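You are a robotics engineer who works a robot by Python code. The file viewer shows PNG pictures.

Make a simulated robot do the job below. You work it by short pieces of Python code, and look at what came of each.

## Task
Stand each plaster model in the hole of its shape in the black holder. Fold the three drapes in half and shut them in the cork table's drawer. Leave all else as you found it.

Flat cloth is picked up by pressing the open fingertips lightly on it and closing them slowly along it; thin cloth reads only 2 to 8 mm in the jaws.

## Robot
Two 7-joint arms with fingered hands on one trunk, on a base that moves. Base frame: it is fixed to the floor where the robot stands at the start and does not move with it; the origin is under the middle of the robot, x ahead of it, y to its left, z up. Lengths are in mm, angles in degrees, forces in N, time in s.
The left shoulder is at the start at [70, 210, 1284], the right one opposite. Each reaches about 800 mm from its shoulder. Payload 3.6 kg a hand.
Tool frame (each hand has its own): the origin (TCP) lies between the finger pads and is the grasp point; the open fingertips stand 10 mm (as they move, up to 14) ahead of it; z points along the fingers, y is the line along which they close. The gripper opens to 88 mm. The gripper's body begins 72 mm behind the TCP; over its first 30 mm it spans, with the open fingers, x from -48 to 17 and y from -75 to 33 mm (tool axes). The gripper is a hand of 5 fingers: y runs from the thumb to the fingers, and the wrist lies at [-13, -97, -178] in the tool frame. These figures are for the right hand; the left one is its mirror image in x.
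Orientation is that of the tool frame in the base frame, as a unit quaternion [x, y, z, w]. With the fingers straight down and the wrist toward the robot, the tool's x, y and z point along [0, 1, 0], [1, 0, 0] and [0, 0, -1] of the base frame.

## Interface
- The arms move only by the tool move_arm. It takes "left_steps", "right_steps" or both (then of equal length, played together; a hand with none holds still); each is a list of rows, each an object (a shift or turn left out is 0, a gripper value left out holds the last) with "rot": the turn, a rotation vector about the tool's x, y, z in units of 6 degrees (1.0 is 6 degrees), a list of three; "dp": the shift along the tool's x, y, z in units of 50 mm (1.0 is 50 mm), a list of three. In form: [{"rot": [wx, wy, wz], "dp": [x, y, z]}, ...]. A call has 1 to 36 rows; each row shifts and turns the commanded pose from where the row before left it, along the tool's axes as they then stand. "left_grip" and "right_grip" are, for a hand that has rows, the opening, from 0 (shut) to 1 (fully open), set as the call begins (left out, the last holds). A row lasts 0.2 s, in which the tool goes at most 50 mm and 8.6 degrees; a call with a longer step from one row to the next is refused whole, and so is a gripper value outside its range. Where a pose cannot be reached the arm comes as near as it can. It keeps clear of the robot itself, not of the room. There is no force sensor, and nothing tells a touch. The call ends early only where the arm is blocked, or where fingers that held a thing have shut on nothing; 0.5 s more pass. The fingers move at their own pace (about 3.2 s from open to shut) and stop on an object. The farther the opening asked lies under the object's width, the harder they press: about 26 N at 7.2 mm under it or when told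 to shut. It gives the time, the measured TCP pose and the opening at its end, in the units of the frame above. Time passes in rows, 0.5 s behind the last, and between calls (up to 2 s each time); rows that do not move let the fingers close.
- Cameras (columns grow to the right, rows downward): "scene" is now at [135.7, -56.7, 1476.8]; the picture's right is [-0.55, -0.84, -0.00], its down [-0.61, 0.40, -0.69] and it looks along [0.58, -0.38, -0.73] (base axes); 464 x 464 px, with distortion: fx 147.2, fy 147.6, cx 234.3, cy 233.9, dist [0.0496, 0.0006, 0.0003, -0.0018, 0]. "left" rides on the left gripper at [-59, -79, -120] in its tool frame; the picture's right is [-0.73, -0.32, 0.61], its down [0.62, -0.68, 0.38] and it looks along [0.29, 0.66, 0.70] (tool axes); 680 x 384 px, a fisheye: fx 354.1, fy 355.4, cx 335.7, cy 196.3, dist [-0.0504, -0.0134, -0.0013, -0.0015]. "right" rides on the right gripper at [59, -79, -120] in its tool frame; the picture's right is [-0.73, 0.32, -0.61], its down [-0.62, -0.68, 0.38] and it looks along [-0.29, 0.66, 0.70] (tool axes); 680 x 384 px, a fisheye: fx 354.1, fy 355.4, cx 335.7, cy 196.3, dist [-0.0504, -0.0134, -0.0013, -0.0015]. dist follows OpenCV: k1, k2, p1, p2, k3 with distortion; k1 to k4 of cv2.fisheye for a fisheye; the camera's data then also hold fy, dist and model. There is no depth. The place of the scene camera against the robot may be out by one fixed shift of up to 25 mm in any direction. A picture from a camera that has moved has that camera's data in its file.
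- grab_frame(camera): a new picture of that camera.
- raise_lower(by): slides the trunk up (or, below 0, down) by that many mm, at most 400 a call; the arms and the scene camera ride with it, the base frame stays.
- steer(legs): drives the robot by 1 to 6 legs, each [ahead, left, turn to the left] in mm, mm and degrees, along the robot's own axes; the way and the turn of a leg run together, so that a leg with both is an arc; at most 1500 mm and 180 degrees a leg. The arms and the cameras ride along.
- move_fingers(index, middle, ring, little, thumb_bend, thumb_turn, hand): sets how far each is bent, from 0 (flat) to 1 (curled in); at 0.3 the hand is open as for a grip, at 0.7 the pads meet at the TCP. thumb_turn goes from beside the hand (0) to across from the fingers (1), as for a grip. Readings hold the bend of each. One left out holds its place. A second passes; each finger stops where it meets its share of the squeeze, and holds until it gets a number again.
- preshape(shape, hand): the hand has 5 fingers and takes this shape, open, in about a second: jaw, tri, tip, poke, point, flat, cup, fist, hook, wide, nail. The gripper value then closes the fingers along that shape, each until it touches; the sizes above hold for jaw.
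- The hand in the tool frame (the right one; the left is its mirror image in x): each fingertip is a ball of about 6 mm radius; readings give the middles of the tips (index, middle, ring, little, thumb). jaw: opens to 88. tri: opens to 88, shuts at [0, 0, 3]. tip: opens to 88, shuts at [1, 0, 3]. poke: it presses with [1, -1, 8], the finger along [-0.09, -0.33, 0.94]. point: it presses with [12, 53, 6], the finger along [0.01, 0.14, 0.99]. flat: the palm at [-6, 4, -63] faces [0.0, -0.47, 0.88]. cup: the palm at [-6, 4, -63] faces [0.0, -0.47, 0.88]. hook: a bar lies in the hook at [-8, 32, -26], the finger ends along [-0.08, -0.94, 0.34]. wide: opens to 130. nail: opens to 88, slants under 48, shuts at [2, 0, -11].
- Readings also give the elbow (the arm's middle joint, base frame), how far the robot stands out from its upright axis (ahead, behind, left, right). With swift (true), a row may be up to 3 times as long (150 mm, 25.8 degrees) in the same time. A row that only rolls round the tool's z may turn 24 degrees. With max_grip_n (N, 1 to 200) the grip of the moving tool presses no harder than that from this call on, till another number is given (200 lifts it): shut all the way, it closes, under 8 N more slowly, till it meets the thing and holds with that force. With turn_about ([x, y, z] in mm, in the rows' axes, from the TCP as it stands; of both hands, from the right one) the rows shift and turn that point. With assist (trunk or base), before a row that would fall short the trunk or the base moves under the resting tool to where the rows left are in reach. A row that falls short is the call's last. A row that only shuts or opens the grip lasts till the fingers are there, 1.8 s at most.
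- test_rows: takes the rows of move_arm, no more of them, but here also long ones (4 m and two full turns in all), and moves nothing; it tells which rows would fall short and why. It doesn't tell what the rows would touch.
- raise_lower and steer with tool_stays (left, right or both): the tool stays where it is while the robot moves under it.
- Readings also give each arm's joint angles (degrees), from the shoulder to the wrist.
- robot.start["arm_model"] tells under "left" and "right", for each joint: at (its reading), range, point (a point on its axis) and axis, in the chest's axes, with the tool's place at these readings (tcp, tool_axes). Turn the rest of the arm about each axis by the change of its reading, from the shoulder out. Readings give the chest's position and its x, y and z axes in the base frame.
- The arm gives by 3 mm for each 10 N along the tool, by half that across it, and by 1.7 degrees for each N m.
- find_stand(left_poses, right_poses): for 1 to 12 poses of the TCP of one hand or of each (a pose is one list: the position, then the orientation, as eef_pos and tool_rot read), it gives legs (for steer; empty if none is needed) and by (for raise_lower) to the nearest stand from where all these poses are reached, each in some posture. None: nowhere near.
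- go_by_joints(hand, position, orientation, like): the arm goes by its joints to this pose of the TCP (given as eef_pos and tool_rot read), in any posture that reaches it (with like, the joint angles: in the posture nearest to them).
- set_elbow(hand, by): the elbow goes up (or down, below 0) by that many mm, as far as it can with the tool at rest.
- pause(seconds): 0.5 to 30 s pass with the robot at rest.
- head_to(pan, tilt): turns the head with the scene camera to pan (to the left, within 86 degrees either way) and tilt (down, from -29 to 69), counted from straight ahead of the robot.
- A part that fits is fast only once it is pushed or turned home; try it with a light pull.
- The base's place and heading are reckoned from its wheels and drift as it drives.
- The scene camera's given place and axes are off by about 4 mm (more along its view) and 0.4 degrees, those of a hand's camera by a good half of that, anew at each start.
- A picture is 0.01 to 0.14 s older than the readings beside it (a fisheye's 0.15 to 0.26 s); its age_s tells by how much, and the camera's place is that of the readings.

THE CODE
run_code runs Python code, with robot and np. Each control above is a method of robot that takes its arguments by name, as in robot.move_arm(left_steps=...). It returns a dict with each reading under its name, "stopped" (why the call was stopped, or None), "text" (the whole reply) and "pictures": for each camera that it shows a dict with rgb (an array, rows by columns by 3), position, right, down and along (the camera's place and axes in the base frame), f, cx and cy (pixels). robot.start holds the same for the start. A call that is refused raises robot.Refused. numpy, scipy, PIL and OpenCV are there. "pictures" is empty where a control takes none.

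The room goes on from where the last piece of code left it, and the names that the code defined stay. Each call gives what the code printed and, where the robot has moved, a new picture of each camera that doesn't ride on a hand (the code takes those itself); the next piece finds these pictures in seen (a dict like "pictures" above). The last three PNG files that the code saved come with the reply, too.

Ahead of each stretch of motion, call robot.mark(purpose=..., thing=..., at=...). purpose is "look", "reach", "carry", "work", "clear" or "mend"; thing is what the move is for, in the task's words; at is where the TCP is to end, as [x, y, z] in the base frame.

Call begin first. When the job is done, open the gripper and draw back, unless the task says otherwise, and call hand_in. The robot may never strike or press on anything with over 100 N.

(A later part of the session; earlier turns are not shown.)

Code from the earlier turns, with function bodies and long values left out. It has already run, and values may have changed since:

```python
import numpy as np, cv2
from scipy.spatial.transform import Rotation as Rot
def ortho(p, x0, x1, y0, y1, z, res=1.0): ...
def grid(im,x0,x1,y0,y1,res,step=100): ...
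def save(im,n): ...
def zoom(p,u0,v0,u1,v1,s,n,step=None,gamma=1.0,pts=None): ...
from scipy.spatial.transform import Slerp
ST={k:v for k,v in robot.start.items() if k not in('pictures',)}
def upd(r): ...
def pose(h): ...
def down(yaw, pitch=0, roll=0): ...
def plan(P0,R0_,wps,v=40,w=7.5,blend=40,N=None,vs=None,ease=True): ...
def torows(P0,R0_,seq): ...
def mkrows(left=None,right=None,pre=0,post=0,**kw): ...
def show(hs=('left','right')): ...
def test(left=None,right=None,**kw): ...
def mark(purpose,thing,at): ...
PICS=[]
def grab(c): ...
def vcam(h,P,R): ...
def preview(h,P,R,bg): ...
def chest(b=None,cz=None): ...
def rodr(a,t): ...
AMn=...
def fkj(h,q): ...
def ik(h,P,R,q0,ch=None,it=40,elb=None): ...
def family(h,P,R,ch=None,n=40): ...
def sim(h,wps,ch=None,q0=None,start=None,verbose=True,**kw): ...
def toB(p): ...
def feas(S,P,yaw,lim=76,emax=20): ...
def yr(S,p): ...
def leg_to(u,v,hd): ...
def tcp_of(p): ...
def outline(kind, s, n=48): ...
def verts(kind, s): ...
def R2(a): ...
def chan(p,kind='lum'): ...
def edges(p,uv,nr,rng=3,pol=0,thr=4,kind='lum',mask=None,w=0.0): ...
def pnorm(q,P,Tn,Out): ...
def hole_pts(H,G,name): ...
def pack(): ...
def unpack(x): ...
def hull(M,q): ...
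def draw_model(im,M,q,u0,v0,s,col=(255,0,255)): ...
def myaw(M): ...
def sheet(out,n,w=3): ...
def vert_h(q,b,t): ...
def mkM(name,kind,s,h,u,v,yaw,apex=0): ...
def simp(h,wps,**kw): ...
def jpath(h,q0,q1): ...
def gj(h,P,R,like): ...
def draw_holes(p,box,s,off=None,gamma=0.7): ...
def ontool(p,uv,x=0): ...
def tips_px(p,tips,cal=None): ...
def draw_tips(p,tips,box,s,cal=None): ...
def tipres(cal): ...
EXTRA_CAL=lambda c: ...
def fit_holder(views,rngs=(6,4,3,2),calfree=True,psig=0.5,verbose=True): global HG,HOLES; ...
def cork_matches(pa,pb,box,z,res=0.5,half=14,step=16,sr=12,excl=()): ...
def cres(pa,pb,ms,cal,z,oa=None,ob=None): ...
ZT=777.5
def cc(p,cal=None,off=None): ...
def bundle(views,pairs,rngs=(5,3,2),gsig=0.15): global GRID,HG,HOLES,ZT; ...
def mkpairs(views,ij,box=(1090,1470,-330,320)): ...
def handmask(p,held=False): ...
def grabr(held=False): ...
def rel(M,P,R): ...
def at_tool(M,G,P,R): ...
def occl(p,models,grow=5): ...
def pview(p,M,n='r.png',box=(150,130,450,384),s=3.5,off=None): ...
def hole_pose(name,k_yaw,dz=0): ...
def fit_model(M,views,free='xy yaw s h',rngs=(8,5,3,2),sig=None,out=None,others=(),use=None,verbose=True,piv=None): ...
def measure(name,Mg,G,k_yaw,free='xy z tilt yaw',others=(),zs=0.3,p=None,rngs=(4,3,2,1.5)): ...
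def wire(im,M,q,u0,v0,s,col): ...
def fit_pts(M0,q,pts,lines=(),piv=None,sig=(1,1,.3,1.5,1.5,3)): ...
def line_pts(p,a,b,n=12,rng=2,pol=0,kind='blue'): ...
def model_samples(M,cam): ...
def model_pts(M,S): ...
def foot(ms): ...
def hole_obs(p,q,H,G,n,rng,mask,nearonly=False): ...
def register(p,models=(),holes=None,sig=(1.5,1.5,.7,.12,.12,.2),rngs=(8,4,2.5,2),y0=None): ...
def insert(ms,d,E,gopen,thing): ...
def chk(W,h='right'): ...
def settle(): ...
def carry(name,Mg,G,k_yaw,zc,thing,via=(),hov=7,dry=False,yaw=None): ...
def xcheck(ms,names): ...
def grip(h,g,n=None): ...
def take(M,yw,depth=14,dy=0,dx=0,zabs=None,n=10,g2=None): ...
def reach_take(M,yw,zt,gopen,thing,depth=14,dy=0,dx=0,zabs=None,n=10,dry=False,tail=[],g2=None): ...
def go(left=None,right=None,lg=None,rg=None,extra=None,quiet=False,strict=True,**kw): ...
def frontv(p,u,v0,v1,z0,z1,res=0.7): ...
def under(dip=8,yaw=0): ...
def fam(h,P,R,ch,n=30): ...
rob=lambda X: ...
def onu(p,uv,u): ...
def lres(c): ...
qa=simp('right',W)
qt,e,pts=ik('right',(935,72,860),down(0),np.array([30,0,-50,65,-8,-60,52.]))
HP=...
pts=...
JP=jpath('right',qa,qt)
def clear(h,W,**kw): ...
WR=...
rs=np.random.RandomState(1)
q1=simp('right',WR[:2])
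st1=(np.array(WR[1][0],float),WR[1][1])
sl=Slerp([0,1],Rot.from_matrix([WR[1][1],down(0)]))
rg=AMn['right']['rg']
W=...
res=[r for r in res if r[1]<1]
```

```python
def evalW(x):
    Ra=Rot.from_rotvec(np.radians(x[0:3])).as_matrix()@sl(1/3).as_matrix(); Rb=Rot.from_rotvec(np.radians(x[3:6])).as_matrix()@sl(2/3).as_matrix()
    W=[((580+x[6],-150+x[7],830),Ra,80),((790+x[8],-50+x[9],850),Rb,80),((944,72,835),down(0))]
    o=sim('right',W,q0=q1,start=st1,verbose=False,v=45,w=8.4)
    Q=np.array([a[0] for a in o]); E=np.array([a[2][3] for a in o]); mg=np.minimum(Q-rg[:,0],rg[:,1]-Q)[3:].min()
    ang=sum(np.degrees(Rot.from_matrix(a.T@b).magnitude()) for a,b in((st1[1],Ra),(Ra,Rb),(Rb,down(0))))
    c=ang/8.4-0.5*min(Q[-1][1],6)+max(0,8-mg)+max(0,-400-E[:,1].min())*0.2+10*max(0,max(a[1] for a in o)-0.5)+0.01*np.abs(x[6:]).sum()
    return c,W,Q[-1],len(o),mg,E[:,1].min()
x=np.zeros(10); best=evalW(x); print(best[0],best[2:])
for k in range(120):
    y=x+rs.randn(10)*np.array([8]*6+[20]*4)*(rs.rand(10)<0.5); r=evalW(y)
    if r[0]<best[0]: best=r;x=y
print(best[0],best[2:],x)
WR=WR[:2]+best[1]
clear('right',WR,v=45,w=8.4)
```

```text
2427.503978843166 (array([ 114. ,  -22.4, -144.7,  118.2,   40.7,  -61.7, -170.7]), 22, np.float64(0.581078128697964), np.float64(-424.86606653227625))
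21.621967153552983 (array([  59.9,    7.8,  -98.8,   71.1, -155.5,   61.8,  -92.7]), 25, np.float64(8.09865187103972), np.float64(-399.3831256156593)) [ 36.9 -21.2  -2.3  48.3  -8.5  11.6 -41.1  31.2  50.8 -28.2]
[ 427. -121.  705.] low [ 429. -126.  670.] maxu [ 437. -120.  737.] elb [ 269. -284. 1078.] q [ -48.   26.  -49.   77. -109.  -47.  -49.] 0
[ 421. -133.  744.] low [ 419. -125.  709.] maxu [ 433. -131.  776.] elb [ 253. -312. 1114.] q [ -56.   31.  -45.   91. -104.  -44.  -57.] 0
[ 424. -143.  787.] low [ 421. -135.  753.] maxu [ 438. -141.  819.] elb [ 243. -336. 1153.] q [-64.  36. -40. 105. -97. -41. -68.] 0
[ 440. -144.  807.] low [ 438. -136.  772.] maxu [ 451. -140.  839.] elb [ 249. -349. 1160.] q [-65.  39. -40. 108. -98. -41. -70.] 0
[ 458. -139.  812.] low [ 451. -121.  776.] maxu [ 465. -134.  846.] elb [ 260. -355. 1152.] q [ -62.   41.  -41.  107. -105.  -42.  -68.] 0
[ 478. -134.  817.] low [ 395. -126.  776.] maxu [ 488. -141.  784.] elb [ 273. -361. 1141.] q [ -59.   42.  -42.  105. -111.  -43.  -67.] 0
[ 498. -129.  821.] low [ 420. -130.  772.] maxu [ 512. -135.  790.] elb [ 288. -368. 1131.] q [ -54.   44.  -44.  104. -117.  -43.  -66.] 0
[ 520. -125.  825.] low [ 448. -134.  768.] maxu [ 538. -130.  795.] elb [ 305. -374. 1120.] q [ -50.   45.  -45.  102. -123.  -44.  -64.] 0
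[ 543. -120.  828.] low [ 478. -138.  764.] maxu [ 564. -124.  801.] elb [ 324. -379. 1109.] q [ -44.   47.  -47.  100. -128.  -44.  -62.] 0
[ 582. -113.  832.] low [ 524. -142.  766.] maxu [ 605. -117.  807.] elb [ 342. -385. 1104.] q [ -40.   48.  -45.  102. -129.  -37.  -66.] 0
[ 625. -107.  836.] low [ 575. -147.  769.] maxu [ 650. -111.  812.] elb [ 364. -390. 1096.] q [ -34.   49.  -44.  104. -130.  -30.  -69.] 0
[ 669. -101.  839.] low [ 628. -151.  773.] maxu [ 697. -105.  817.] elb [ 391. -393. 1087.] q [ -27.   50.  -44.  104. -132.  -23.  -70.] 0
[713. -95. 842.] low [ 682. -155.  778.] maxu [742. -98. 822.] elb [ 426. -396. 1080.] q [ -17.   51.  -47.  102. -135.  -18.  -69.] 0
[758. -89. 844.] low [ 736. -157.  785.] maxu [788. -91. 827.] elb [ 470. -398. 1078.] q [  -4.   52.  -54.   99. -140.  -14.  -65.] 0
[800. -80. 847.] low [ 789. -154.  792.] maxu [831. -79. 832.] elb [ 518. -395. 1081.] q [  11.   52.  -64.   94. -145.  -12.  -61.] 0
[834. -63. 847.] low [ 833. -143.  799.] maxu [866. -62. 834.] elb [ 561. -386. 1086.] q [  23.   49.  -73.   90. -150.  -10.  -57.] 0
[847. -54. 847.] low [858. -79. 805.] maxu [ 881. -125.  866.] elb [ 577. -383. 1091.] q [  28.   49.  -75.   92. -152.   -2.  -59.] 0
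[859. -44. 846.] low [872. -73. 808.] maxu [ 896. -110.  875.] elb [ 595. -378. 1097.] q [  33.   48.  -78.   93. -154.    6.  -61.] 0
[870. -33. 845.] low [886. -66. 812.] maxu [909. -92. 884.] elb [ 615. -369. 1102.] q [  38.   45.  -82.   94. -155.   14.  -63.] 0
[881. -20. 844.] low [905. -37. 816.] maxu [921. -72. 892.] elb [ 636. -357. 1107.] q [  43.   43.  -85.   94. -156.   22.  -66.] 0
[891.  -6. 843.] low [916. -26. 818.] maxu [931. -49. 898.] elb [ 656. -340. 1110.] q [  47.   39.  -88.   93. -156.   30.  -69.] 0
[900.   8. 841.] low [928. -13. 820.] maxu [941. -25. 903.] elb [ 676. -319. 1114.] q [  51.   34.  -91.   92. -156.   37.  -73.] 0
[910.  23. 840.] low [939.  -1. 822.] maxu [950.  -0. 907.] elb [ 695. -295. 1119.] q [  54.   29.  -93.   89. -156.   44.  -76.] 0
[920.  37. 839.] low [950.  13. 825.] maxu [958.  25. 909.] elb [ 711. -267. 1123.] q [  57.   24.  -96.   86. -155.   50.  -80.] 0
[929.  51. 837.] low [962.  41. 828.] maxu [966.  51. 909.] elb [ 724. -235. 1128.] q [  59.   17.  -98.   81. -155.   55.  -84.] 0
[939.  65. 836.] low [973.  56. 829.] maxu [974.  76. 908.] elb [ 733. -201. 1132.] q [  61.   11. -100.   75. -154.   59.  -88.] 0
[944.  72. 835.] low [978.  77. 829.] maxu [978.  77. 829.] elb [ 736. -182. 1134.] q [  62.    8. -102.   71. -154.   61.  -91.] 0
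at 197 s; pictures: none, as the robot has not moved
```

```python
W0=res[1][5]
def evalW(x):
    Ra=Rot.from_rotvec(np.radians(x[0:3])).as_matrix()@W0[0][1]; Rb=Rot.from_rotvec(np.radians(x[3:6])).as_matrix()@W0[1][1]
    W=[((620+x[6],-140+x[7],835),Ra,80),((810+x[8],-50+x[9],850),Rb,80),((944,72,835),down(0))]
    o=sim('right',W,q0=q1,start=st1,verbose=False,v=45,w=8.4)
    Q=np.array([a[0] for a in o]); E=np.array([a[2][3] for a in o]); mg=np.minimum(Q-rg[:,0],rg[:,1]-Q)[3:].min()
    ang=sum(np.degrees(Rot.from_matrix(a.T@b).magnitude()) for a,b in((st1[1],Ra),(Ra,Rb),(Rb,down(0))))
    c=ang/8.4-0.4*min(Q[-1][1],2)+max(0,8-mg)+max(0,-400-E[:,1].min())*0.2+10*max(0,max(a[1] for a in o)-0.5)+0.01*np.abs(x[6:]).sum()+max(0,Q[:,5].max()+15)
    return c,W,Q[-1],len(o),mg,E[:,1].min()
x=np.zeros(10); best=evalW(x); print(best[0],best[2:])
for k in range(150):
    y=x+rs.randn(10)*np.array([7]*6+[20]*4)*(rs.rand(10)<0.4); r=evalW(y)
    if r[0]<best[0]: best=r;x=y
print(best[0],best[2:],x)
WR=WR[:2]+best[1]
clear('right',WR,v=45,w=8.4)
```

```text
29.529450154094665 (array([ 24.6,  -6.5, -38.3,  71. , -13.8, -65.8,  42.7]), 28, np.float64(13.126991165780666), np.float64(-366.7331161848499))
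26.50842203747776 (array([ 32.7,   1.2, -54.3,  71. ,  -2.8, -67.5,  55.4]), 28, np.float64(12.350890102648833), np.float64(-398.7595346257832)) [  9.3   2.    6.1  -8.    2.5  11.7   0.7  -2.3  31.9 -32.2]
[ 427. -121.  704.] low [ 429. -126.  670.] maxu [ 438. -119.  737.] elb [ 269. -284. 1078.] q [ -48.   26.  -49.   77. -109.  -46.  -49.] 0
[ 421. -133.  742.] low [ 419. -124.  708.] maxu [ 433. -131.  775.] elb [ 254. -311. 1113.] q [ -55.   31.  -45.   90. -105.  -44.  -57.] 0
[ 424. -143.  784.] low [ 420. -135.  750.] maxu [ 437. -141.  816.] elb [ 244. -335. 1151.] q [-64.  36. -40. 104. -97. -41. -67.] 0
[ 444. -147.  807.] low [ 443. -150.  772.] maxu [ 458. -148.  839.] elb [ 261. -361. 1159.] q [-64.  42. -42. 111. -91. -42. -67.] 0
[ 475. -147.  813.] low [ 475. -145.  778.] maxu [ 487. -152.  845.] elb [ 274. -371. 1153.] q [-61.  44. -42. 114. -91. -39. -58.] 0
[ 506. -146.  818.] low [ 507. -139.  783.] maxu [ 518. -155.  849.] elb [ 288. -378. 1146.] q [-58.  46. -41. 115. -92. -36. -49.] 0
[ 538. -145.  822.] low [ 540. -134.  789.] maxu [ 548. -159.  852.] elb [ 301. -383. 1137.] q [-54.  47. -41. 116. -93. -34. -39.] 0
[ 569. -143.  827.] low [ 495. -141.  794.] maxu [ 577. -162.  855.] elb [ 314. -386. 1127.] q [-50.  48. -41. 116. -96. -33. -29.] 0
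[ 600. -140.  831.] low [ 527. -130.  798.] maxu [ 607. -163.  856.] elb [ 326. -385. 1115.] q [-45.  48. -41. 115. -98. -32. -18.] 0
[ 628. -137.  834.] low [ 555. -119.  803.] maxu [ 635. -105.  818.] elb [ 339. -385. 1105.] q [-41.  48. -41. 115. -99. -30.  -9.] 0
[ 648. -133.  836.] low [ 574. -110.  812.] maxu [ 655. -100.  824.] elb [ 351. -389. 1102.] q [-38.  49. -41. 116. -95. -26.  -2.] 0
[ 668. -129.  838.] low [ 672. -101.  817.] maxu [675. -95. 829.] elb [ 364. -392. 1097.] q [-35.  50. -40. 117. -93. -23.   6.] 0
[ 688. -124.  840.] low [692. -94. 822.] maxu [696. -85. 849.] elb [ 377. -393. 1092.] q [-31.  50. -40. 117. -92. -19.  15.] 0
[ 708. -119.  841.] low [712. -87. 827.] maxu [717. -81. 854.] elb [ 392. -394. 1087.] q [-27.  50. -41. 116. -93. -17.  26.] 0
[ 728. -113.  842.] low [732. -80. 833.] maxu [739. -78. 860.] elb [ 409. -395. 1082.] q [-22.  51. -43. 114. -97. -15.  40.] 0
[ 748. -108.  844.] low [ 613. -184.  836.] maxu [761. -75. 865.] elb [ 431. -397. 1080.] q [ -15.   51.  -47.  112. -102.  -15.   56.] 0
[ 768. -102.  845.] low [ 631. -174.  836.] maxu [783. -73. 870.] elb [ 456. -399. 1079.] q [  -8.   52.  -52.  110. -106.  -17.   72.] 0
[787. -96. 846.] low [ 790. -128.  833.] maxu [804. -70. 873.] elb [ 479. -398. 1078.] q [  -1.   52.  -57.  106. -110.  -19.   87.] 0
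[805. -88. 847.] low [ 806. -118.  830.] maxu [825. -66. 876.] elb [ 500. -394. 1075.] q [   5.   51.  -62.  103. -113.  -22.  100.] 0
[822. -78. 847.] low [ 822. -106.  826.] maxu [844. -61. 878.] elb [ 518. -387. 1072.] q [  10.   50.  -66.   99. -115.  -25.  112.] 0
[838. -68. 847.] low [834. -93. 824.] maxu [862. -54. 878.] elb [ 526. -376. 1063.] q [  12.   47.  -65.   97. -112.  -24.  116.] 0
[852. -56. 847.] low [843. -80. 823.] maxu [880. -46. 875.] elb [ 503. -350. 1037.] q [  4.  40. -52.  99. -93. -15.  96.] 0
[864. -44. 846.] low [851. -66. 823.] maxu [896. -37. 871.] elb [ 508. -331. 1025.] q [  5.  36. -50. 100. -57. -17.  64.] 0
[876. -30. 845.] low [859. -50. 823.] maxu [910. -27. 867.] elb [ 540. -325. 1029.] q [ 12.  35. -58. 100. -42. -28.  58.] 0
[887. -14. 843.] low [865. -32. 823.] maxu [923. -16. 862.] elb [ 561. -308. 1026.] q [ 17.  31. -61.  99. -31. -37.  55.] 0
[897.   1. 842.] low [872. -14. 823.] maxu [935.  -4. 857.] elb [ 578. -285. 1022.] q [ 20.  27. -62.  97. -23. -44.  53.] 0
[908.  17. 840.] low [880.   5. 824.] maxu [946.   7. 852.] elb [ 594. -259. 1019.] q [ 23.  21. -61.  94. -17. -51.  52.] 0
[918.  33. 839.] low [888.  24. 825.] maxu [956.  19. 846.] elb [ 609. -230. 1018.] q [ 25.  16. -60.  89. -12. -57.  52.] 0
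[928.  48. 837.] low [896.  43. 826.] maxu [965.  31. 840.] elb [ 624. -200. 1021.] q [ 28.  10. -58.  83.  -8. -62.  53.] 0
[939.  64. 836.] low [905.  62. 828.] maxu [974.  43. 835.] elb [ 639. -169. 1029.] q [ 31.   4. -55.  76.  -5. -66.  54.] 0
[944.  72. 835.] low [978.  77. 829.] maxu [978.  77. 829.] elb [ 647. -153. 1035.] q [ 32.   1. -54.  71.  -3. -67.  55.] 0
at 197 s; pictures: none, as the robot has not moved
```

```python
def evalW(x):
    Ra=Rot.from_rotvec(np.radians(x[0:3])).as_matrix()@W0[0][1]; Rb=Rot.from_rotvec(np.radians(x[3:6])).as_matrix()@W0[1][1]
    W=[((620+x[6],-140+x[7],840),Ra,80),((810+x[8],-50+x[9],860),Rb,80),((944,72,835),down(0))]
    o=sim('right',W,q0=q1,start=st1,verbose=False,v=45,w=8.4)
    Q=np.array([a[0] for a in o]); E=np.array([a[2][3] for a in o]); mg=np.minimum(Q-rg[:,0],rg[:,1]-Q)[3:].min()
    ang=sum(np.degrees(Rot.from_matrix(a.T@b).magnitude()) for a,b in((st1[1],Ra),(Ra,Rb),(Rb,down(0))))
    c=ang/8.4-0.4*min(Q[-1][1],0)+max(0,8-mg)+max(0,-400-E[:,1].min())*0.2+10*max(0,max(a[1] for a in o)-0.5)+0.01*np.abs(x[6:]).sum()+max(0,Q[:,5].max()+32)+0.2*max(0,np.abs(np.diff(Q,axis=0)).max()-14)
    return c,W,Q[-1],len(o),mg,E[:,1].min()
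x=np.zeros(10); best=evalW(x); print(best[0],best[2:])
for k in range(220):
    y=x+rs.randn(10)*np.array([8]*6+[25]*4)*(rs.rand(10)<0.4); r=evalW(y)
    if r[0]<best[0]: best=r;x=y
print(best[0],best[2:],x)
WR=WR[:2]+best[1]
clear('right',WR,v=45,w=8.4)
```

```text
45.36518797610447 (array([ 24.5,  -6.6, -38.2,  71. , -13.8, -65.8,  42.6]), 28, np.float64(12.694004296382126), np.float64(-367.58179683028936))
27.910919645604967 (array([ 28.5,  -2.2, -46.5,  71. ,  -8.2, -66.9,  49.2]), 27, np.float64(14.056691612453065), np.float64(-400.6889373757301)) [  20.8   -9.7   13.1   -3.7   24.2  -14.6  -13.     8.2    2.1 -106.6]
[ 427. -121.  704.] low [ 429. -126.  670.] maxu [ 438. -120.  737.] elb [ 269. -284. 1078.] q [ -48.   26.  -49.   77. -109.  -47.  -49.] 0
[ 421. -133.  743.] low [ 419. -124.  709.] maxu [ 433. -131.  775.] elb [ 253. -311. 1114.] q [ -56.   31.  -45.   91. -104.  -44.  -57.] 0
[ 424. -143.  786.] low [ 421. -135.  752.] maxu [ 437. -141.  818.] elb [ 244. -336. 1152.] q [-64.  36. -40. 104. -97. -41. -67.] 0
[ 441. -146.  807.] low [ 441. -148.  772.] maxu [ 454. -147.  839.] elb [ 253. -356. 1163.] q [-66.  41. -39. 110. -95. -39. -64.] 0
[ 464. -144.  813.] low [ 464. -142.  778.] maxu [ 476. -150.  845.] elb [ 270. -370. 1158.] q [-62.  44. -41. 111. -99. -37. -52.] 0
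[ 488. -142.  817.] low [ 489. -135.  783.] maxu [ 498. -152.  849.] elb [ 289. -382. 1149.] q [ -58.   47.  -43.  111. -104.  -37.  -39.] 0
[ 512. -140.  822.] low [ 440. -153.  786.] maxu [ 521. -155.  852.] elb [ 308. -390. 1140.] q [ -53.   50.  -45.  111. -110.  -37.  -26.] 0
[ 535. -138.  826.] low [ 465. -144.  787.] maxu [ 543. -157.  854.] elb [ 326. -396. 1130.] q [ -47.   51.  -48.  109. -115.  -39.  -13.] 0
[ 559. -137.  831.] low [ 490. -135.  789.] maxu [ 566. -159.  856.] elb [ 343. -398. 1119.] q [ -42.   52.  -52.  107. -120.  -42.   -0.] 0
[ 583. -136.  835.] low [ 516. -127.  791.] maxu [ 591. -112.  810.] elb [ 359. -398. 1108.] q [ -36.   52.  -54.  105. -125.  -45.   11.] 0
[ 607. -136.  838.] low [ 541. -119.  794.] maxu [ 616. -109.  817.] elb [ 373. -394. 1096.] q [ -31.   51.  -56.  102. -128.  -49.   22.] 0
[ 623. -136.  840.] low [ 556. -111.  803.] maxu [ 633. -108.  822.] elb [ 376. -394. 1094.] q [ -30.   51.  -56.  104. -125.  -48.   27.] 0
[ 640. -137.  843.] low [ 512. -219.  809.] maxu [ 649. -103.  840.] elb [ 380. -394. 1093.] q [ -29.   51.  -55.  106. -120.  -46.   32.] 0
[ 656. -138.  845.] low [ 521. -208.  811.] maxu [ 667. -105.  845.] elb [ 384. -395. 1091.] q [ -28.   51.  -54.  108. -116.  -45.   37.] 0
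[ 672. -140.  846.] low [ 532. -198.  815.] maxu [ 686. -107.  850.] elb [ 388. -395. 1089.] q [ -27.   51.  -52.  110. -111.  -43.   41.] 0
[ 688. -142.  848.] low [ 543. -189.  820.] maxu [ 704. -110.  869.] elb [ 392. -394. 1088.] q [ -26.   51.  -51.  112. -105.  -41.   45.] 0
[ 705. -144.  850.] low [ 555. -180.  827.] maxu [ 724. -115.  872.] elb [ 395. -394. 1086.] q [-25.  51. -49. 114. -99. -39.  48.] 0
[ 721. -146.  851.] low [ 568. -171.  836.] maxu [ 743. -121.  876.] elb [ 400. -393. 1084.] q [-24.  50. -46. 115. -92. -37.  51.] 0
[ 737. -147.  853.] low [ 728. -179.  842.] maxu [ 762. -127.  878.] elb [ 404. -392. 1081.] q [-23.  50. -44. 116. -85. -34.  53.] 0
[ 753. -148.  854.] low [ 741. -178.  841.] maxu [ 781. -132.  880.] elb [ 410. -391. 1078.] q [-21.  49. -42. 117. -76. -33.  54.] 0
[ 768. -147.  855.] low [ 753. -174.  839.] maxu [ 798. -136.  880.] elb [ 417. -389. 1073.] q [-19.  49. -41. 117. -67. -31.  54.] 0
[ 781. -145.  856.] low [ 765. -169.  838.] maxu [ 814. -138.  880.] elb [ 427. -387. 1069.] q [-16.  48. -40. 118. -57. -31.  54.] 0
[ 795. -140.  856.] low [ 775. -162.  837.] maxu [ 829. -138.  878.] elb [ 438. -384. 1066.] q [-13.  48. -40. 117. -48. -31.  54.] 0
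[ 815. -129.  856.] low [ 793. -147.  837.] maxu [ 852. -132.  875.] elb [ 461. -376. 1056.] q [ -7.  46. -43. 116. -35. -35.  51.] 0
[ 844. -100.  854.] low [ 818. -115.  836.] maxu [ 882. -107.  869.] elb [ 498. -348. 1036.] q [  3.  39. -47. 113. -23. -44.  46.] 0
[867. -62. 850.] low [838. -74. 834.] maxu [905. -73. 861.] elb [ 529. -307. 1016.] q [  9.  30. -49. 108. -17. -53.  44.] 0
[889. -24. 845.] low [858. -32. 832.] maxu [927. -38. 853.] elb [ 559. -260. 1005.] q [ 14.  21. -49. 101. -13. -60.  43.] 0
[911.  15. 841.] low [878.  10. 831.] maxu [948.  -4. 845.] elb [ 587. -210. 1004.] q [ 19.  11. -48.  91. -11. -64.  45.] 0
[933.  53. 837.] low [899.  51. 830.] maxu [968.  31. 836.] elb [ 615. -161. 1015.] q [ 25.   2. -47.  79.  -9. -67.  47.] 0
[944.  72. 835.] low [978.  77. 829.] maxu [978.  77. 829.] elb [ 629. -136. 1025.] q [ 28.  -3. -46.  71.  -9. -67.  49.] 0
at 197 s; pictures: none, as the robot has not moved
```

```python
Wm=best[1]
WR=[((413,-126,705),under(8,10),8),((418,-148,800),under(14,11),25),(np.array(Wm[0][0])+[0,0,12],Wm[0][1],80),(np.array(Wm[1][0])+[0,0,5],Wm[1][1],80),((946,72,840),down(0))]
WL=[((946,272,840),down(0))]
simp('right',WR); simp('left',WL)
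a=mkrows(WL,WR,v=45,w=8.4,vs=[20,40,45,45,45],pre=1,post=1); print(len(a['left_steps']))
r=robot.test_rows(**a); print(r['text'][:600])
```

```text
[ 413 -126  705] yaw -170 err 0.0 q [ -48.   26.  -50.   76. -111.  -48.  -47.] elb [ 268. -285. 1080.] margin j1 18
   [ 418 -148  800] yaw -169 err 0.0 q [-64.  41. -45. 108. -92. -46. -69.] elb [ 256. -355. 1158.] margin j1 2
   [ 607. -132.  852.] yaw   86 err 0.0 q [ -31.   53.  -58.  106. -126.  -49.   18.] elb [ 375. -401. 1102.] margin j1 3
   [ 812. -157.  865.] yaw   37 err 0.2 q [-10.  51. -40. 117. -40. -31.  58.] elb [ 455. -399. 1079.] margin j4 25
   [946  72 840] yaw    0 err 0.3 q [ 29.  -2. -47.  71.  -7. -68.  49.] elb [ 634. -139. 1028.] margin j6 13
   [946 272 840] yaw    0 err 0.0 q [ 16.  27. -25.  89.  16. -60.  25.] elb [ 572.  379. 1024.] margin j6 15
33
every row is in reach
left fingertips at the last pose, as now bent (base frame): [[1026.0, -90.0, 838.0], [1032.0, -77.0, 837.0], [1037.0, -64.0, 840.0], [1040.0, -51.0, 856.0], [935.0, -51.0, 839.0]]
right fingertips at the last pose, as now bent (base frame): [[916.0, -254.0, 841.0], [909.0, -265.0, 841.0], [909.0, -281.0, 843.0], [906.0, -294.0, 854.0], [910.0, -257.0, 842.0]]
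at 197 s; pictures: scene
```

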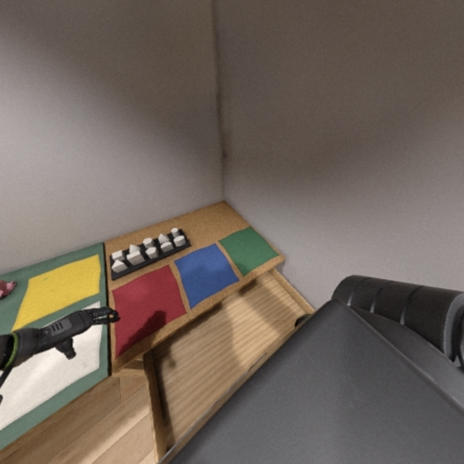

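```python
mark('clear','drawer handle',WR[1][0])
go(right=WR[:2],rg=0.57,vs=[20,40],w=8.4,pre=1,extra={'max_grip_n':200})
show(); print(ST['right_fingertips'])
pr=grab('right'); save(pr['rgb'],'r.png')
```

```text
right err [-1.9 -0.8  0.6] ang 0.65 grip 49.2 t 200.7
left [821.2 259.2 960.4] yaw -70.1 z [0.001, 0.003, -1.0] grip 87.9 elbow [ 545.1  496.4 1119. ] q [16.1, 56.6, -25.9, 113.7, 80.5, -67.3, -39.3]
right [ 416.1 -148.8  800.6] yaw -171.3 z [0.954, 0.186, -0.236] grip 49.2 elbow [ 274.9 -369.3 1148. ] q [-59.2, 43.9, -51.9, 107.0, -90.3, -50.9, -68.0]
t 200.7 base [397.2  35.4   0.1] chest z 1284.3 out [480.0, 270.0, 540.0, 480.0]
[[4.2, 30.9, 3.5], [-10.2, 29.6, 3.0], [-22.8, 31.3, 0.1], [-35.1, 32.6, -9.6], [0.0, -31.9, 1.7]]
at 201 s; pictures: scene, r.png
```

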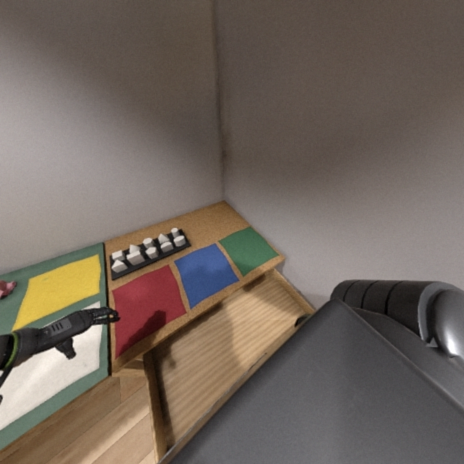

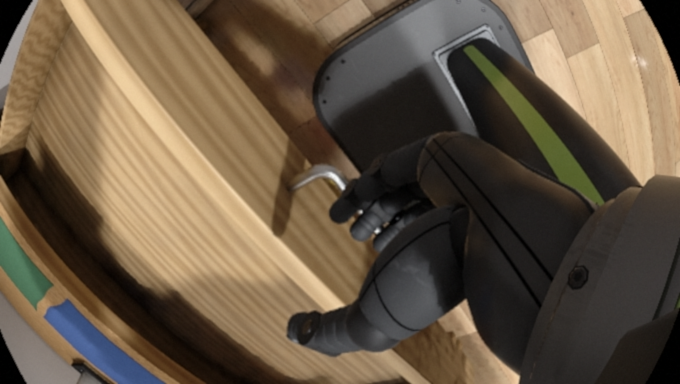

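```python
pr_dr=pr
simp('right',WR[2:])
a=mkrows(WL,WR[2:],v=45,w=8.4,post=1); r=robot.test_rows(**a); print(len(a['left_steps']),r['text'][:100])
assert 'every row' in r['text']
mark('reach','red drape',(946,72,840))
go(left=WL,right=WR[2:],lg=0.57,v=45,w=8.4,post=1)
settle(); show()
pl=grab('left'); pr=grab('right'); save(pl['rgb'],'l.png'); save(pr['rgb'],'r.png')
```

```text
[ 607. -132.  852.] yaw   86 err 0.0 q [ -29.   54.  -61.  106. -123.  -50.   17.] elb [ 383. -403. 1101.] margin j1 8
   [ 812. -157.  865.] yaw   37 err 0.2 q [ -8.  53. -43. 117. -41. -32.  60.] elb [ 461. -402. 1082.] margin j4 25
   [946  72 840] yaw    0 err 0.3 q [ 30.  -1. -48.  71.  -6. -68.  50.] elb [ 637. -142. 1030.] margin j6 13
28 every row is in reach
left fingertips at the last pose, as now bent (base frame): [[1027.0, -90.0, 8
left err [ 0.4 -0.1  0.1] ang 0.16 grip 50.4 t 207.6
right err [ 0.2 -1.2 -2.2] ang 0.23 grip 49.2 t 207.6
left [946.4 271.7 840.1] yaw -0.1 z [-0.001, -0.002, -1.0] grip 50.4 elbow [ 570.2  377.7 1024. ] q [15.5, 27.3, -24.1, 90.5, 16.2, -59.9, 25.1]
right [946.2  70.8 837.8] yaw 0.0 z [-0.002, -0.003, -1.0] grip 49.2 elbow [ 640.9 -149.8 1030. ] q [30.6, -0.2, -50.5, 72.4, -5.4, -68.5, 52.1]
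t 208.1 base [397.2  35.4   0.1] chest z 1284.2 out [600.0, 270.0, 420.0, 280.0]
at 208 s; pictures: scene, l.png, r.png
```

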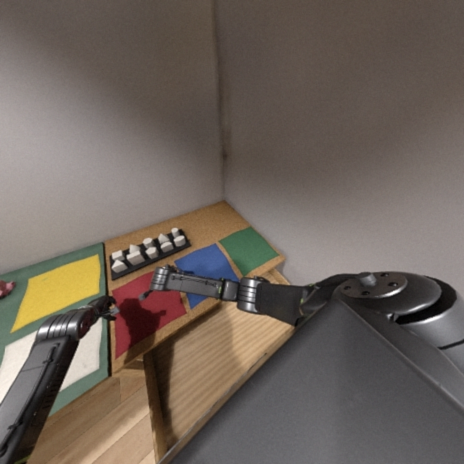

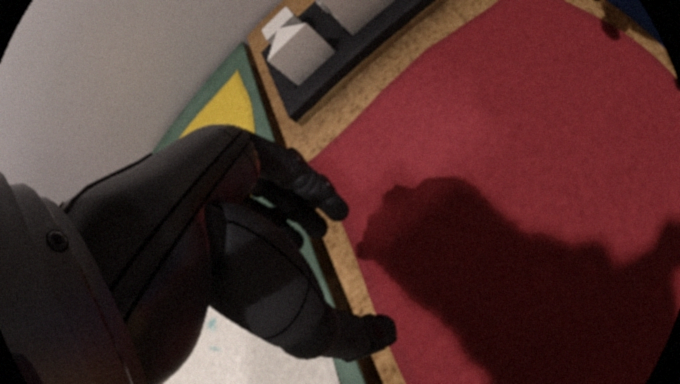

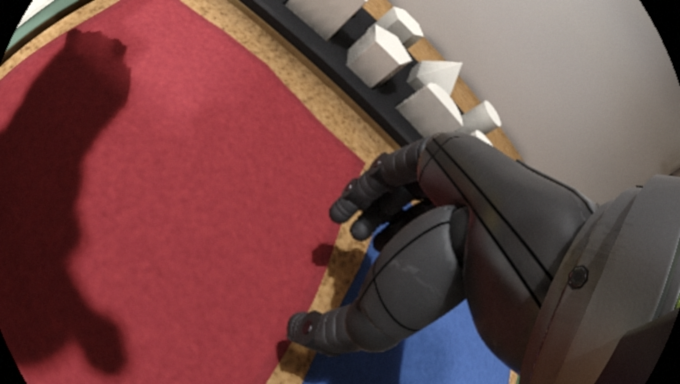

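```python
A=ortho(cc(pl),780,1140,0,340,ZT+1.5,0.6); B=ortho(cc(pr),780,1140,0,340,ZT+1.5,0.6)
save(np.hstack([grid(A,780,1140,0,340,0.6,50),grid(B,780,1140,0,340,0.6,50)]),'a.png')
print(ST['left_fingertips'],ST['right_fingertips'])
zoom(pr_dr,0,0,340,384,3,'b.png',gamma=0.6)
print([ (p['i'],p['cam'],round(p['t'])) for p in PICS[-12:]])
```

```text
[[-5.2, 31.0, 3.1], [9.5, 31.3, 3.1], [23.5, 31.7, 0.4], [36.1, 32.9, -11.3], [0.4, -31.6, 2.8]] [[4.2, 30.9, 3.5], [-9.9, 31.4, 3.0], [-22.8, 31.3, 0.1], [-35.1, 32.6, -9.6], [0.0, -31.9, 1.7]]
[(76, 'right', 192), (77, 'left', 192), (78, 'right', 194), (79, 'left', 194), (80, 'right', 197), (81, 'left', 197), (82, 'scene', 197), (83, 'left', 197), (84, 'right', 197), (85, 'right', 201), (86, 'left', 208), (87, 'right', 208)]
at 208 s; pictures: a.png, b.png
```

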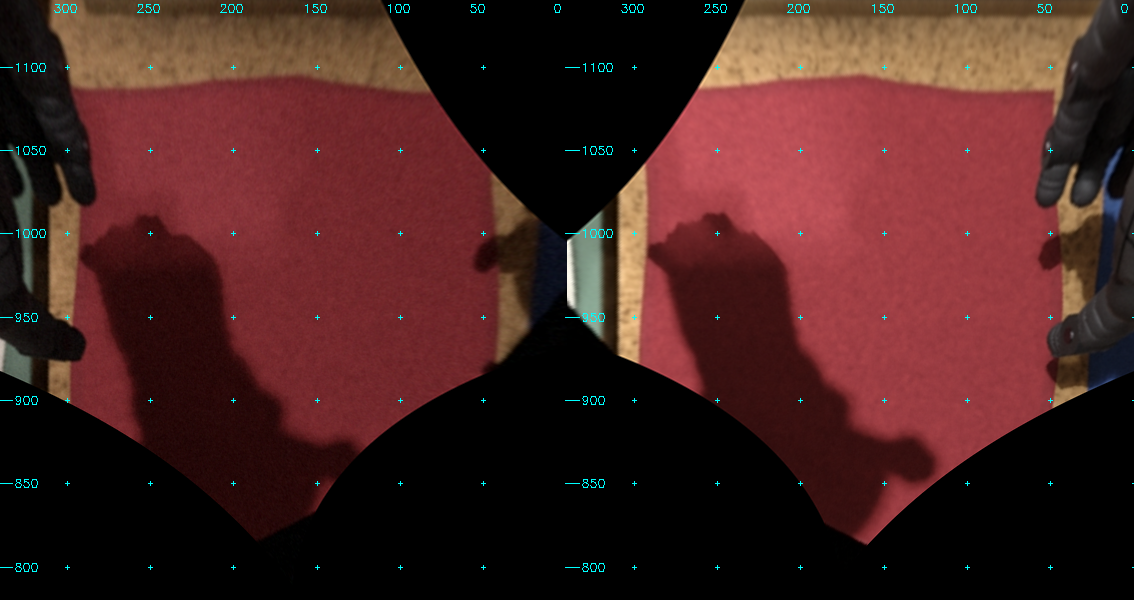

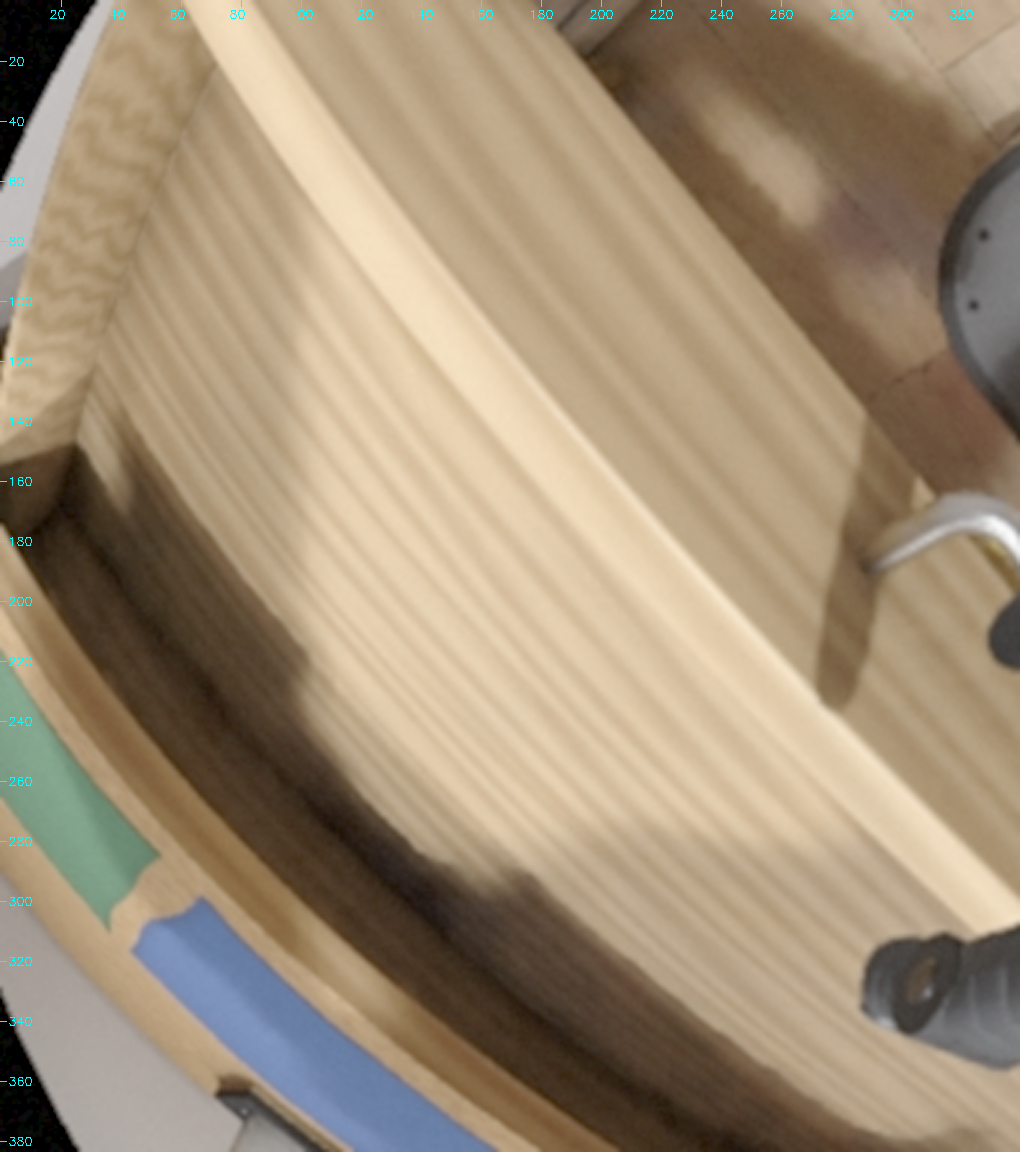

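```python
from scipy.ndimage import gaussian_filter
qa_,qb_=cc(PICS[83]),cc(PICS[85]); print(qa_['position'],qb_['position'])
def hp(im): 
    g=im.astype(float).mean(2); g=np.log(g+5); return gaussian_filter(g,1.0)-gaussian_filter(g,7)
for z in np.arange(655,700,2.):
    A=hp(ortho(qa_,590,730,-120,20,z,1.0)); B=hp(ortho(qb_,590,730,-120,20,z,1.0))
    a=A.mean(1); b=B.mean(1)
    print(z,'%.2f %.2f'%(np.corrcoef(A.ravel(),B.ravel())[0,1],np.corrcoef(a,b)[0,1]),end=' | ')
A=ortho(qa_,470,900,-460,260,672,1.0); B=ortho(qb_,470,900,-460,260,672,1.0)
save(np.vstack([grid(A,470,900,-460,260,1.0,50),grid(B,470,900,-460,260,1.0,50)]),'a.png')
```

```text
[ 740.6  310.8 1079.8] [ 332.  -231.9  907. ]
655.0 -0.26 -0.70 | 657.0 -0.33 -0.74 | 659.0 -0.14 -0.20 | 661.0 0.20 0.55 | 663.0 0.44 0.95 | 665.0 0.31 0.54 | 667.0 -0.07 -0.31 | 669.0 -0.33 -0.80 | 671.0 -0.27 -0.52 | 673.0 0.01 0.19 | 675.0 0.25 0.65 | 677.0 0.22 0.43 | 679.0 -0.01 -0.17 | 681.0 -0.21 -0.59 | 683.0 -0.21 -0.37 | 685.0 0.02 0.24 | 687.0 0.23 0.31 | 689.0 0.17 0.06 | 691.0 -0.10 -0.32 | 693.0 -0.26 -0.47 | 695.0 -0.13 -0.17 | 697.0 0.11 0.17 | 699.0 0.20 0.26 |
at 208 s; pictures: a.png
```

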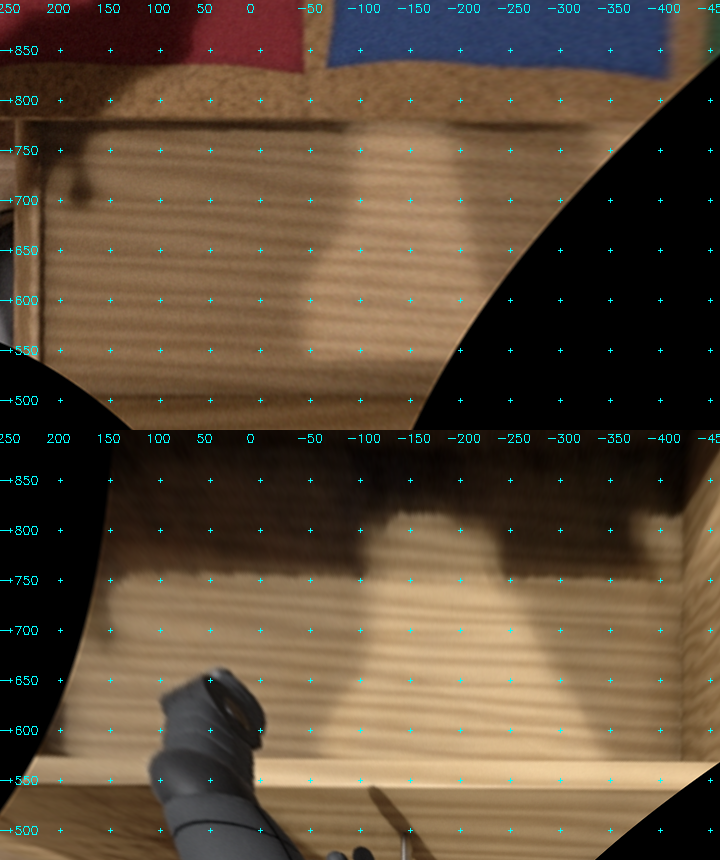

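```python
ZD=664.
mark('reach','red drape',(946.5,70,788.5))
go(left=[((947.5,268,800),down(0),0),((947.5,268,788.5),down(0))],right=[((946.5,70,800),down(0),0),((946.5,70,788.5),down(0))],vs=[25,6],post=1)
show(); print(ST['left_fingertips'],ST['right_fingertips'])
pl=grab('left'); pr=grab('right'); save(np.vstack([pl['rgb'],pr['rgb']]),'a.png')
```

```text
left err [-0.4 -0.4  1.9] ang 0.16 grip 50.7 t 209.6
right err [0.2 0.  2.1] ang 0.12 grip 49.2 t 209.6
left [947.1 267.6 790.4] yaw -0.1 z [0.002, -0.001, -1.0] grip 50.7 elbow [ 570.9  361.  1016. ] q [15.4, 24.0, -25.6, 80.8, 13.5, -51.1, 24.5]
right [946.7  70.  790.6] yaw 0.0 z [0.002, -0.001, -1.0] grip 49.2 elbow [ 645.5 -145.  1033. ] q [31.9, -0.9, -55.2, 61.7, -5.6, -59.5, 57.8]
t 209.6 base [397.2  35.4   0.1] chest z 1283.7 out [600.0, 270.0, 400.0, 270.0]
[[-5.2, 31.0, 3.1], [9.5, 32.5, 3.4], [23.5, 31.7, 0.4], [36.1, 32.9, -11.3], [0.4, -31.6, 2.8]] [[4.2, 30.9, 3.5], [-10.5, 29.9, 1.7], [-22.8, 31.3, 0.1], [-35.1, 32.6, -9.6], [0.0, -31.9, 1.7]]
at 210 s; pictures: scene, a.png
```

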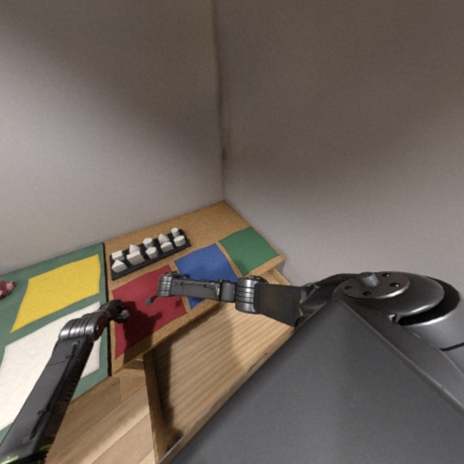

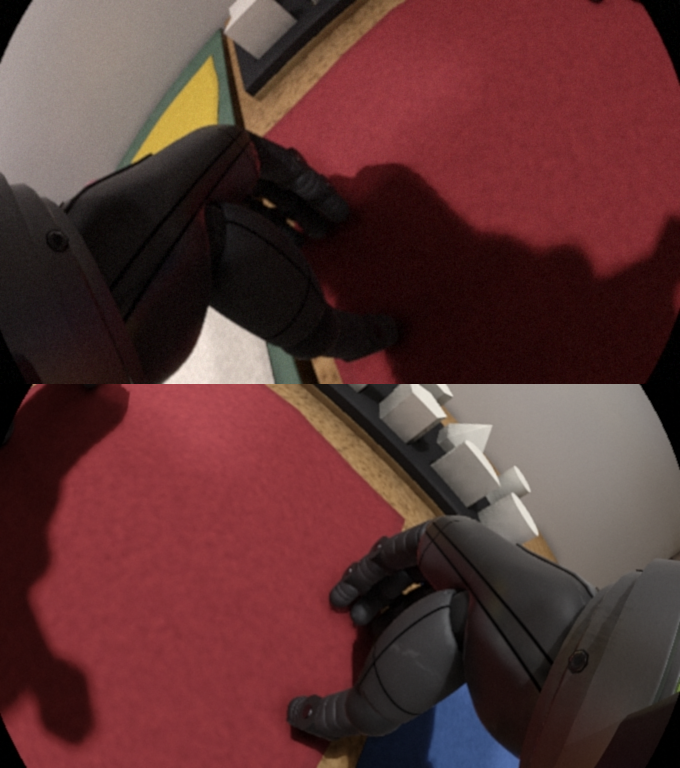

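```python
Z={'dp':[0,0,0],'rot':[0,0,0]}
mark('work','red drape',(946.5,70,788.5))
r=upd(robot.move_arm(left_steps=[{'dp':[0,0,0.01],'rot':[-0.3/6,0,0]}]+[Z]*9,right_steps=[{'dp':[0,0,0.01],'rot':[-1.2/6,0,0]}]+[Z]*9,left_grip=0.0,right_grip=0.0,max_grip_n=200))
print(r['stopped']); show(); print(ST['left_fingertips'],ST['right_fingertips'])
pl=grab('left'); pr=grab('right'); save(np.vstack([pl['rgb'],pr['rgb']]),'a.png')
```

```text
None
left [948.  267.1 791.4] yaw 0.3 z [0.006, -0.002, -1.0] grip 0.0 elbow [ 571.3  360.1 1015. ] q [15.4, 23.8, -25.4, 80.8, 13.1, -51.2, 24.9]
right [946.2  70.4 789.2] yaw 0.0 z [0.017, 0.0, -1.0] grip 4.5 elbow [ 643.3 -144.7 1031. ] q [31.5, -0.8, -55.5, 61.8, -6.8, -58.8, 58.7]
t 212.2 base [397.   35.4   0.1] chest z 1283.6 out [580.0, 270.0, 400.0, 270.0]
[[-4.8, 2.0, 2.8], [8.9, 0.5, 4.0], [22.8, -0.1, 1.2], [36.2, 1.1, -10.5], [0.1, -8.4, 4.0]] [[6.0, 1.7, 1.2], [-9.4, -2.7, 2.9], [-23.4, -2.4, 1.2], [-35.7, 0.2, -9.7], [0.7, -9.5, -0.4]]
at 212 s; pictures: scene, a.png
```

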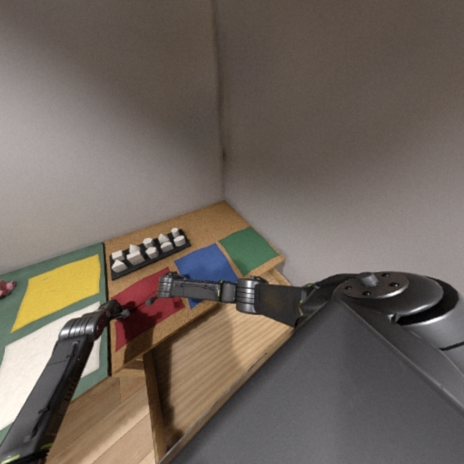

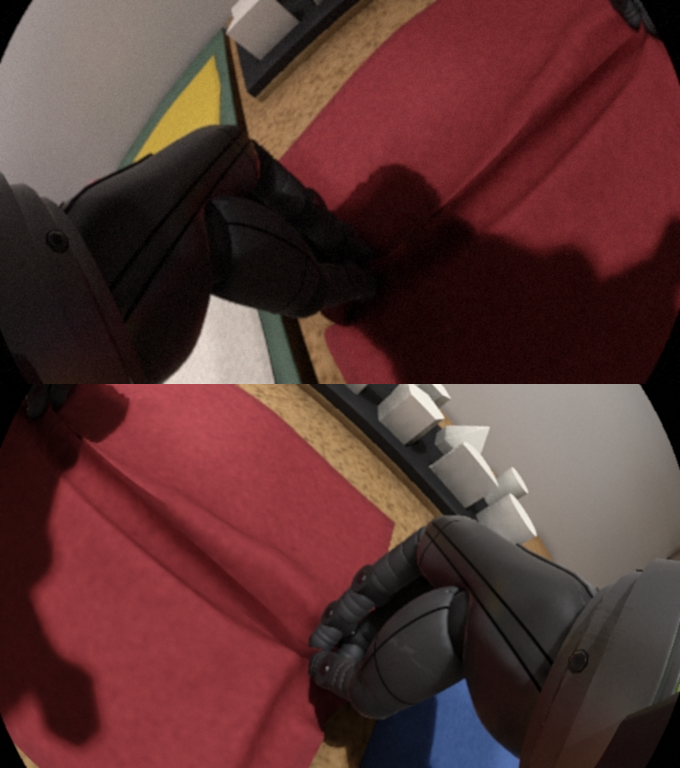

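```python
pl=grab('left'); pr=grab('right'); ps=grab('scene')
zoom(pl,260,170,480,384,4,'a.png',gamma=0.45)
zoom(pr,0,0,160,120,5,'b.png',gamma=0.6)
zoom(pr,220,190,420,384,4,'c.png',gamma=0.7)
```

```text
at 212 s; pictures: a.png, b.png, c.png
```

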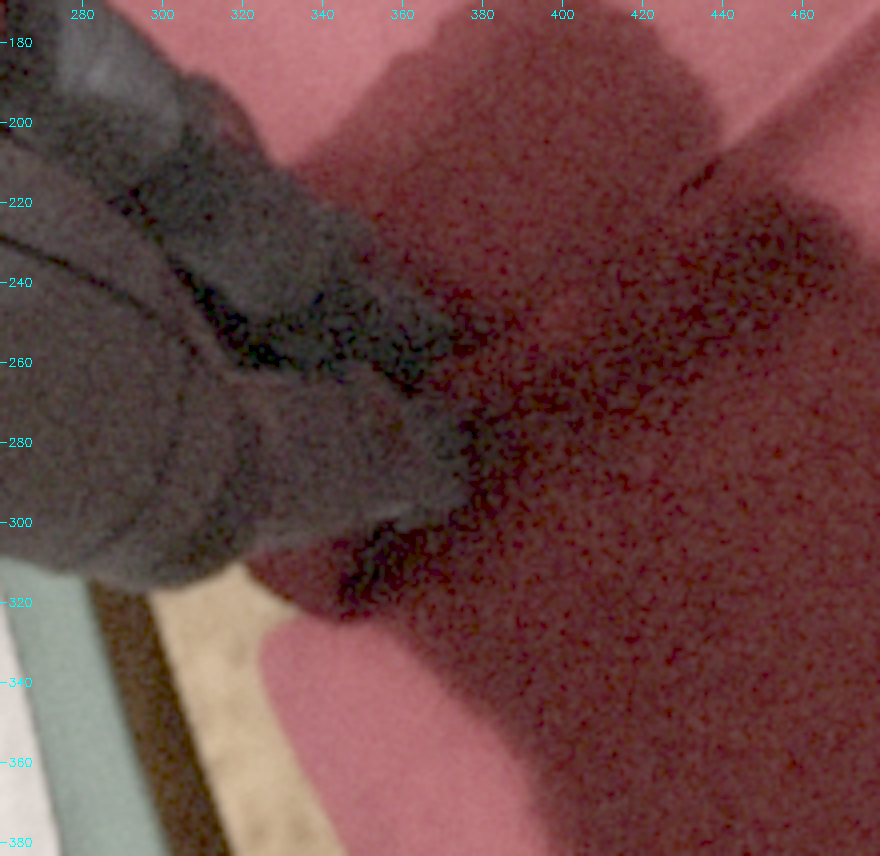

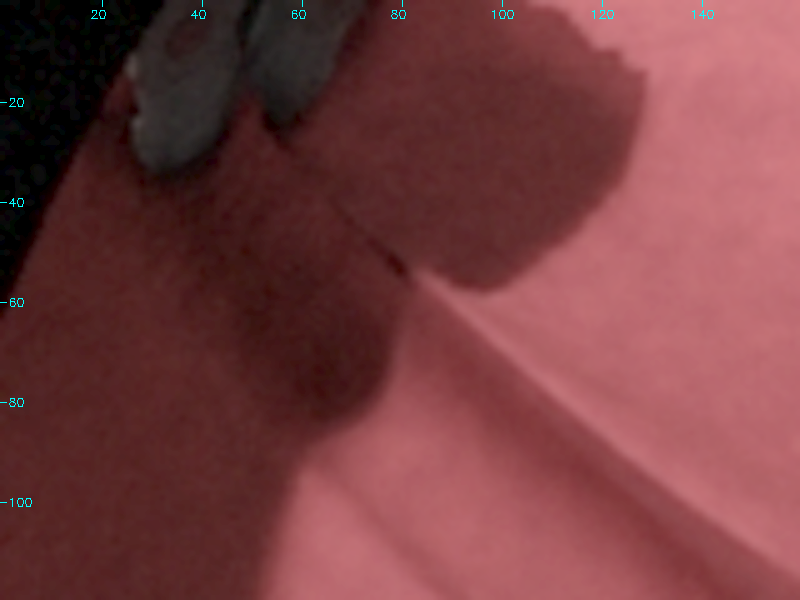

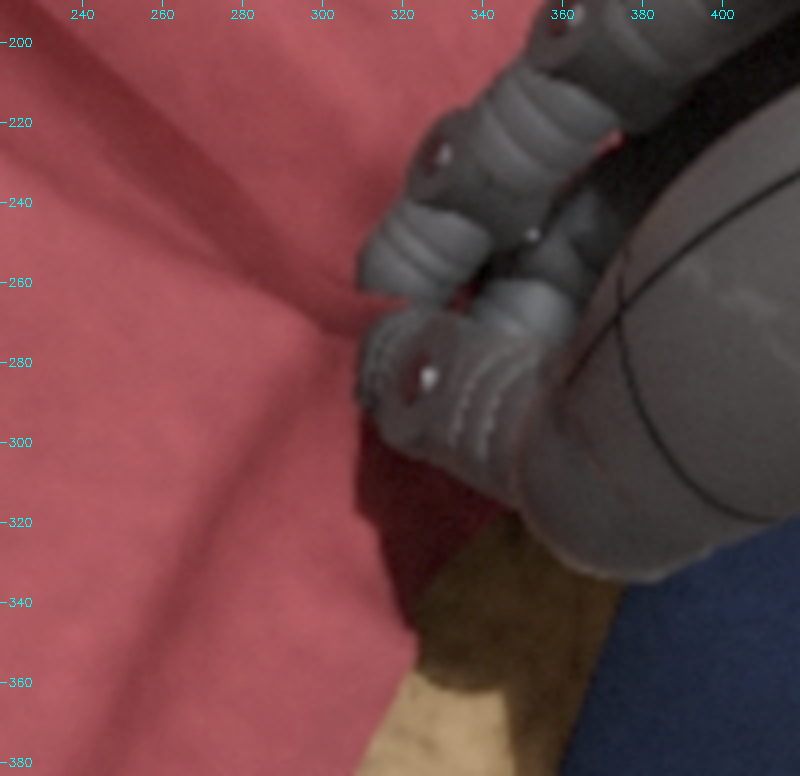

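```python
A=ortho(cc(pl),780,1140,0,340,ZT+1.5,0.6); B=ortho(cc(pr),780,1140,0,340,ZT+1.5,0.6)
gm=lambda im,g=0.6:(255*(im/255.)**g).astype(np.uint8)
save(np.hstack([grid(gm(A),780,1140,0,340,0.6,50),grid(gm(B),780,1140,0,340,0.6,50)]),'a.png')
C=ortho(ps,760,1140,-20,340,ZT+1.5,0.6); D=ortho(PICS[82],760,1140,-20,340,ZT+1.5,0.6)
save(np.hstack([grid(C,760,1140,-20,340,0.6,50),grid(D,760,1140,-20,340,0.6,50)]),'b.png')
```

```text
at 212 s; pictures: a.png, b.png
```

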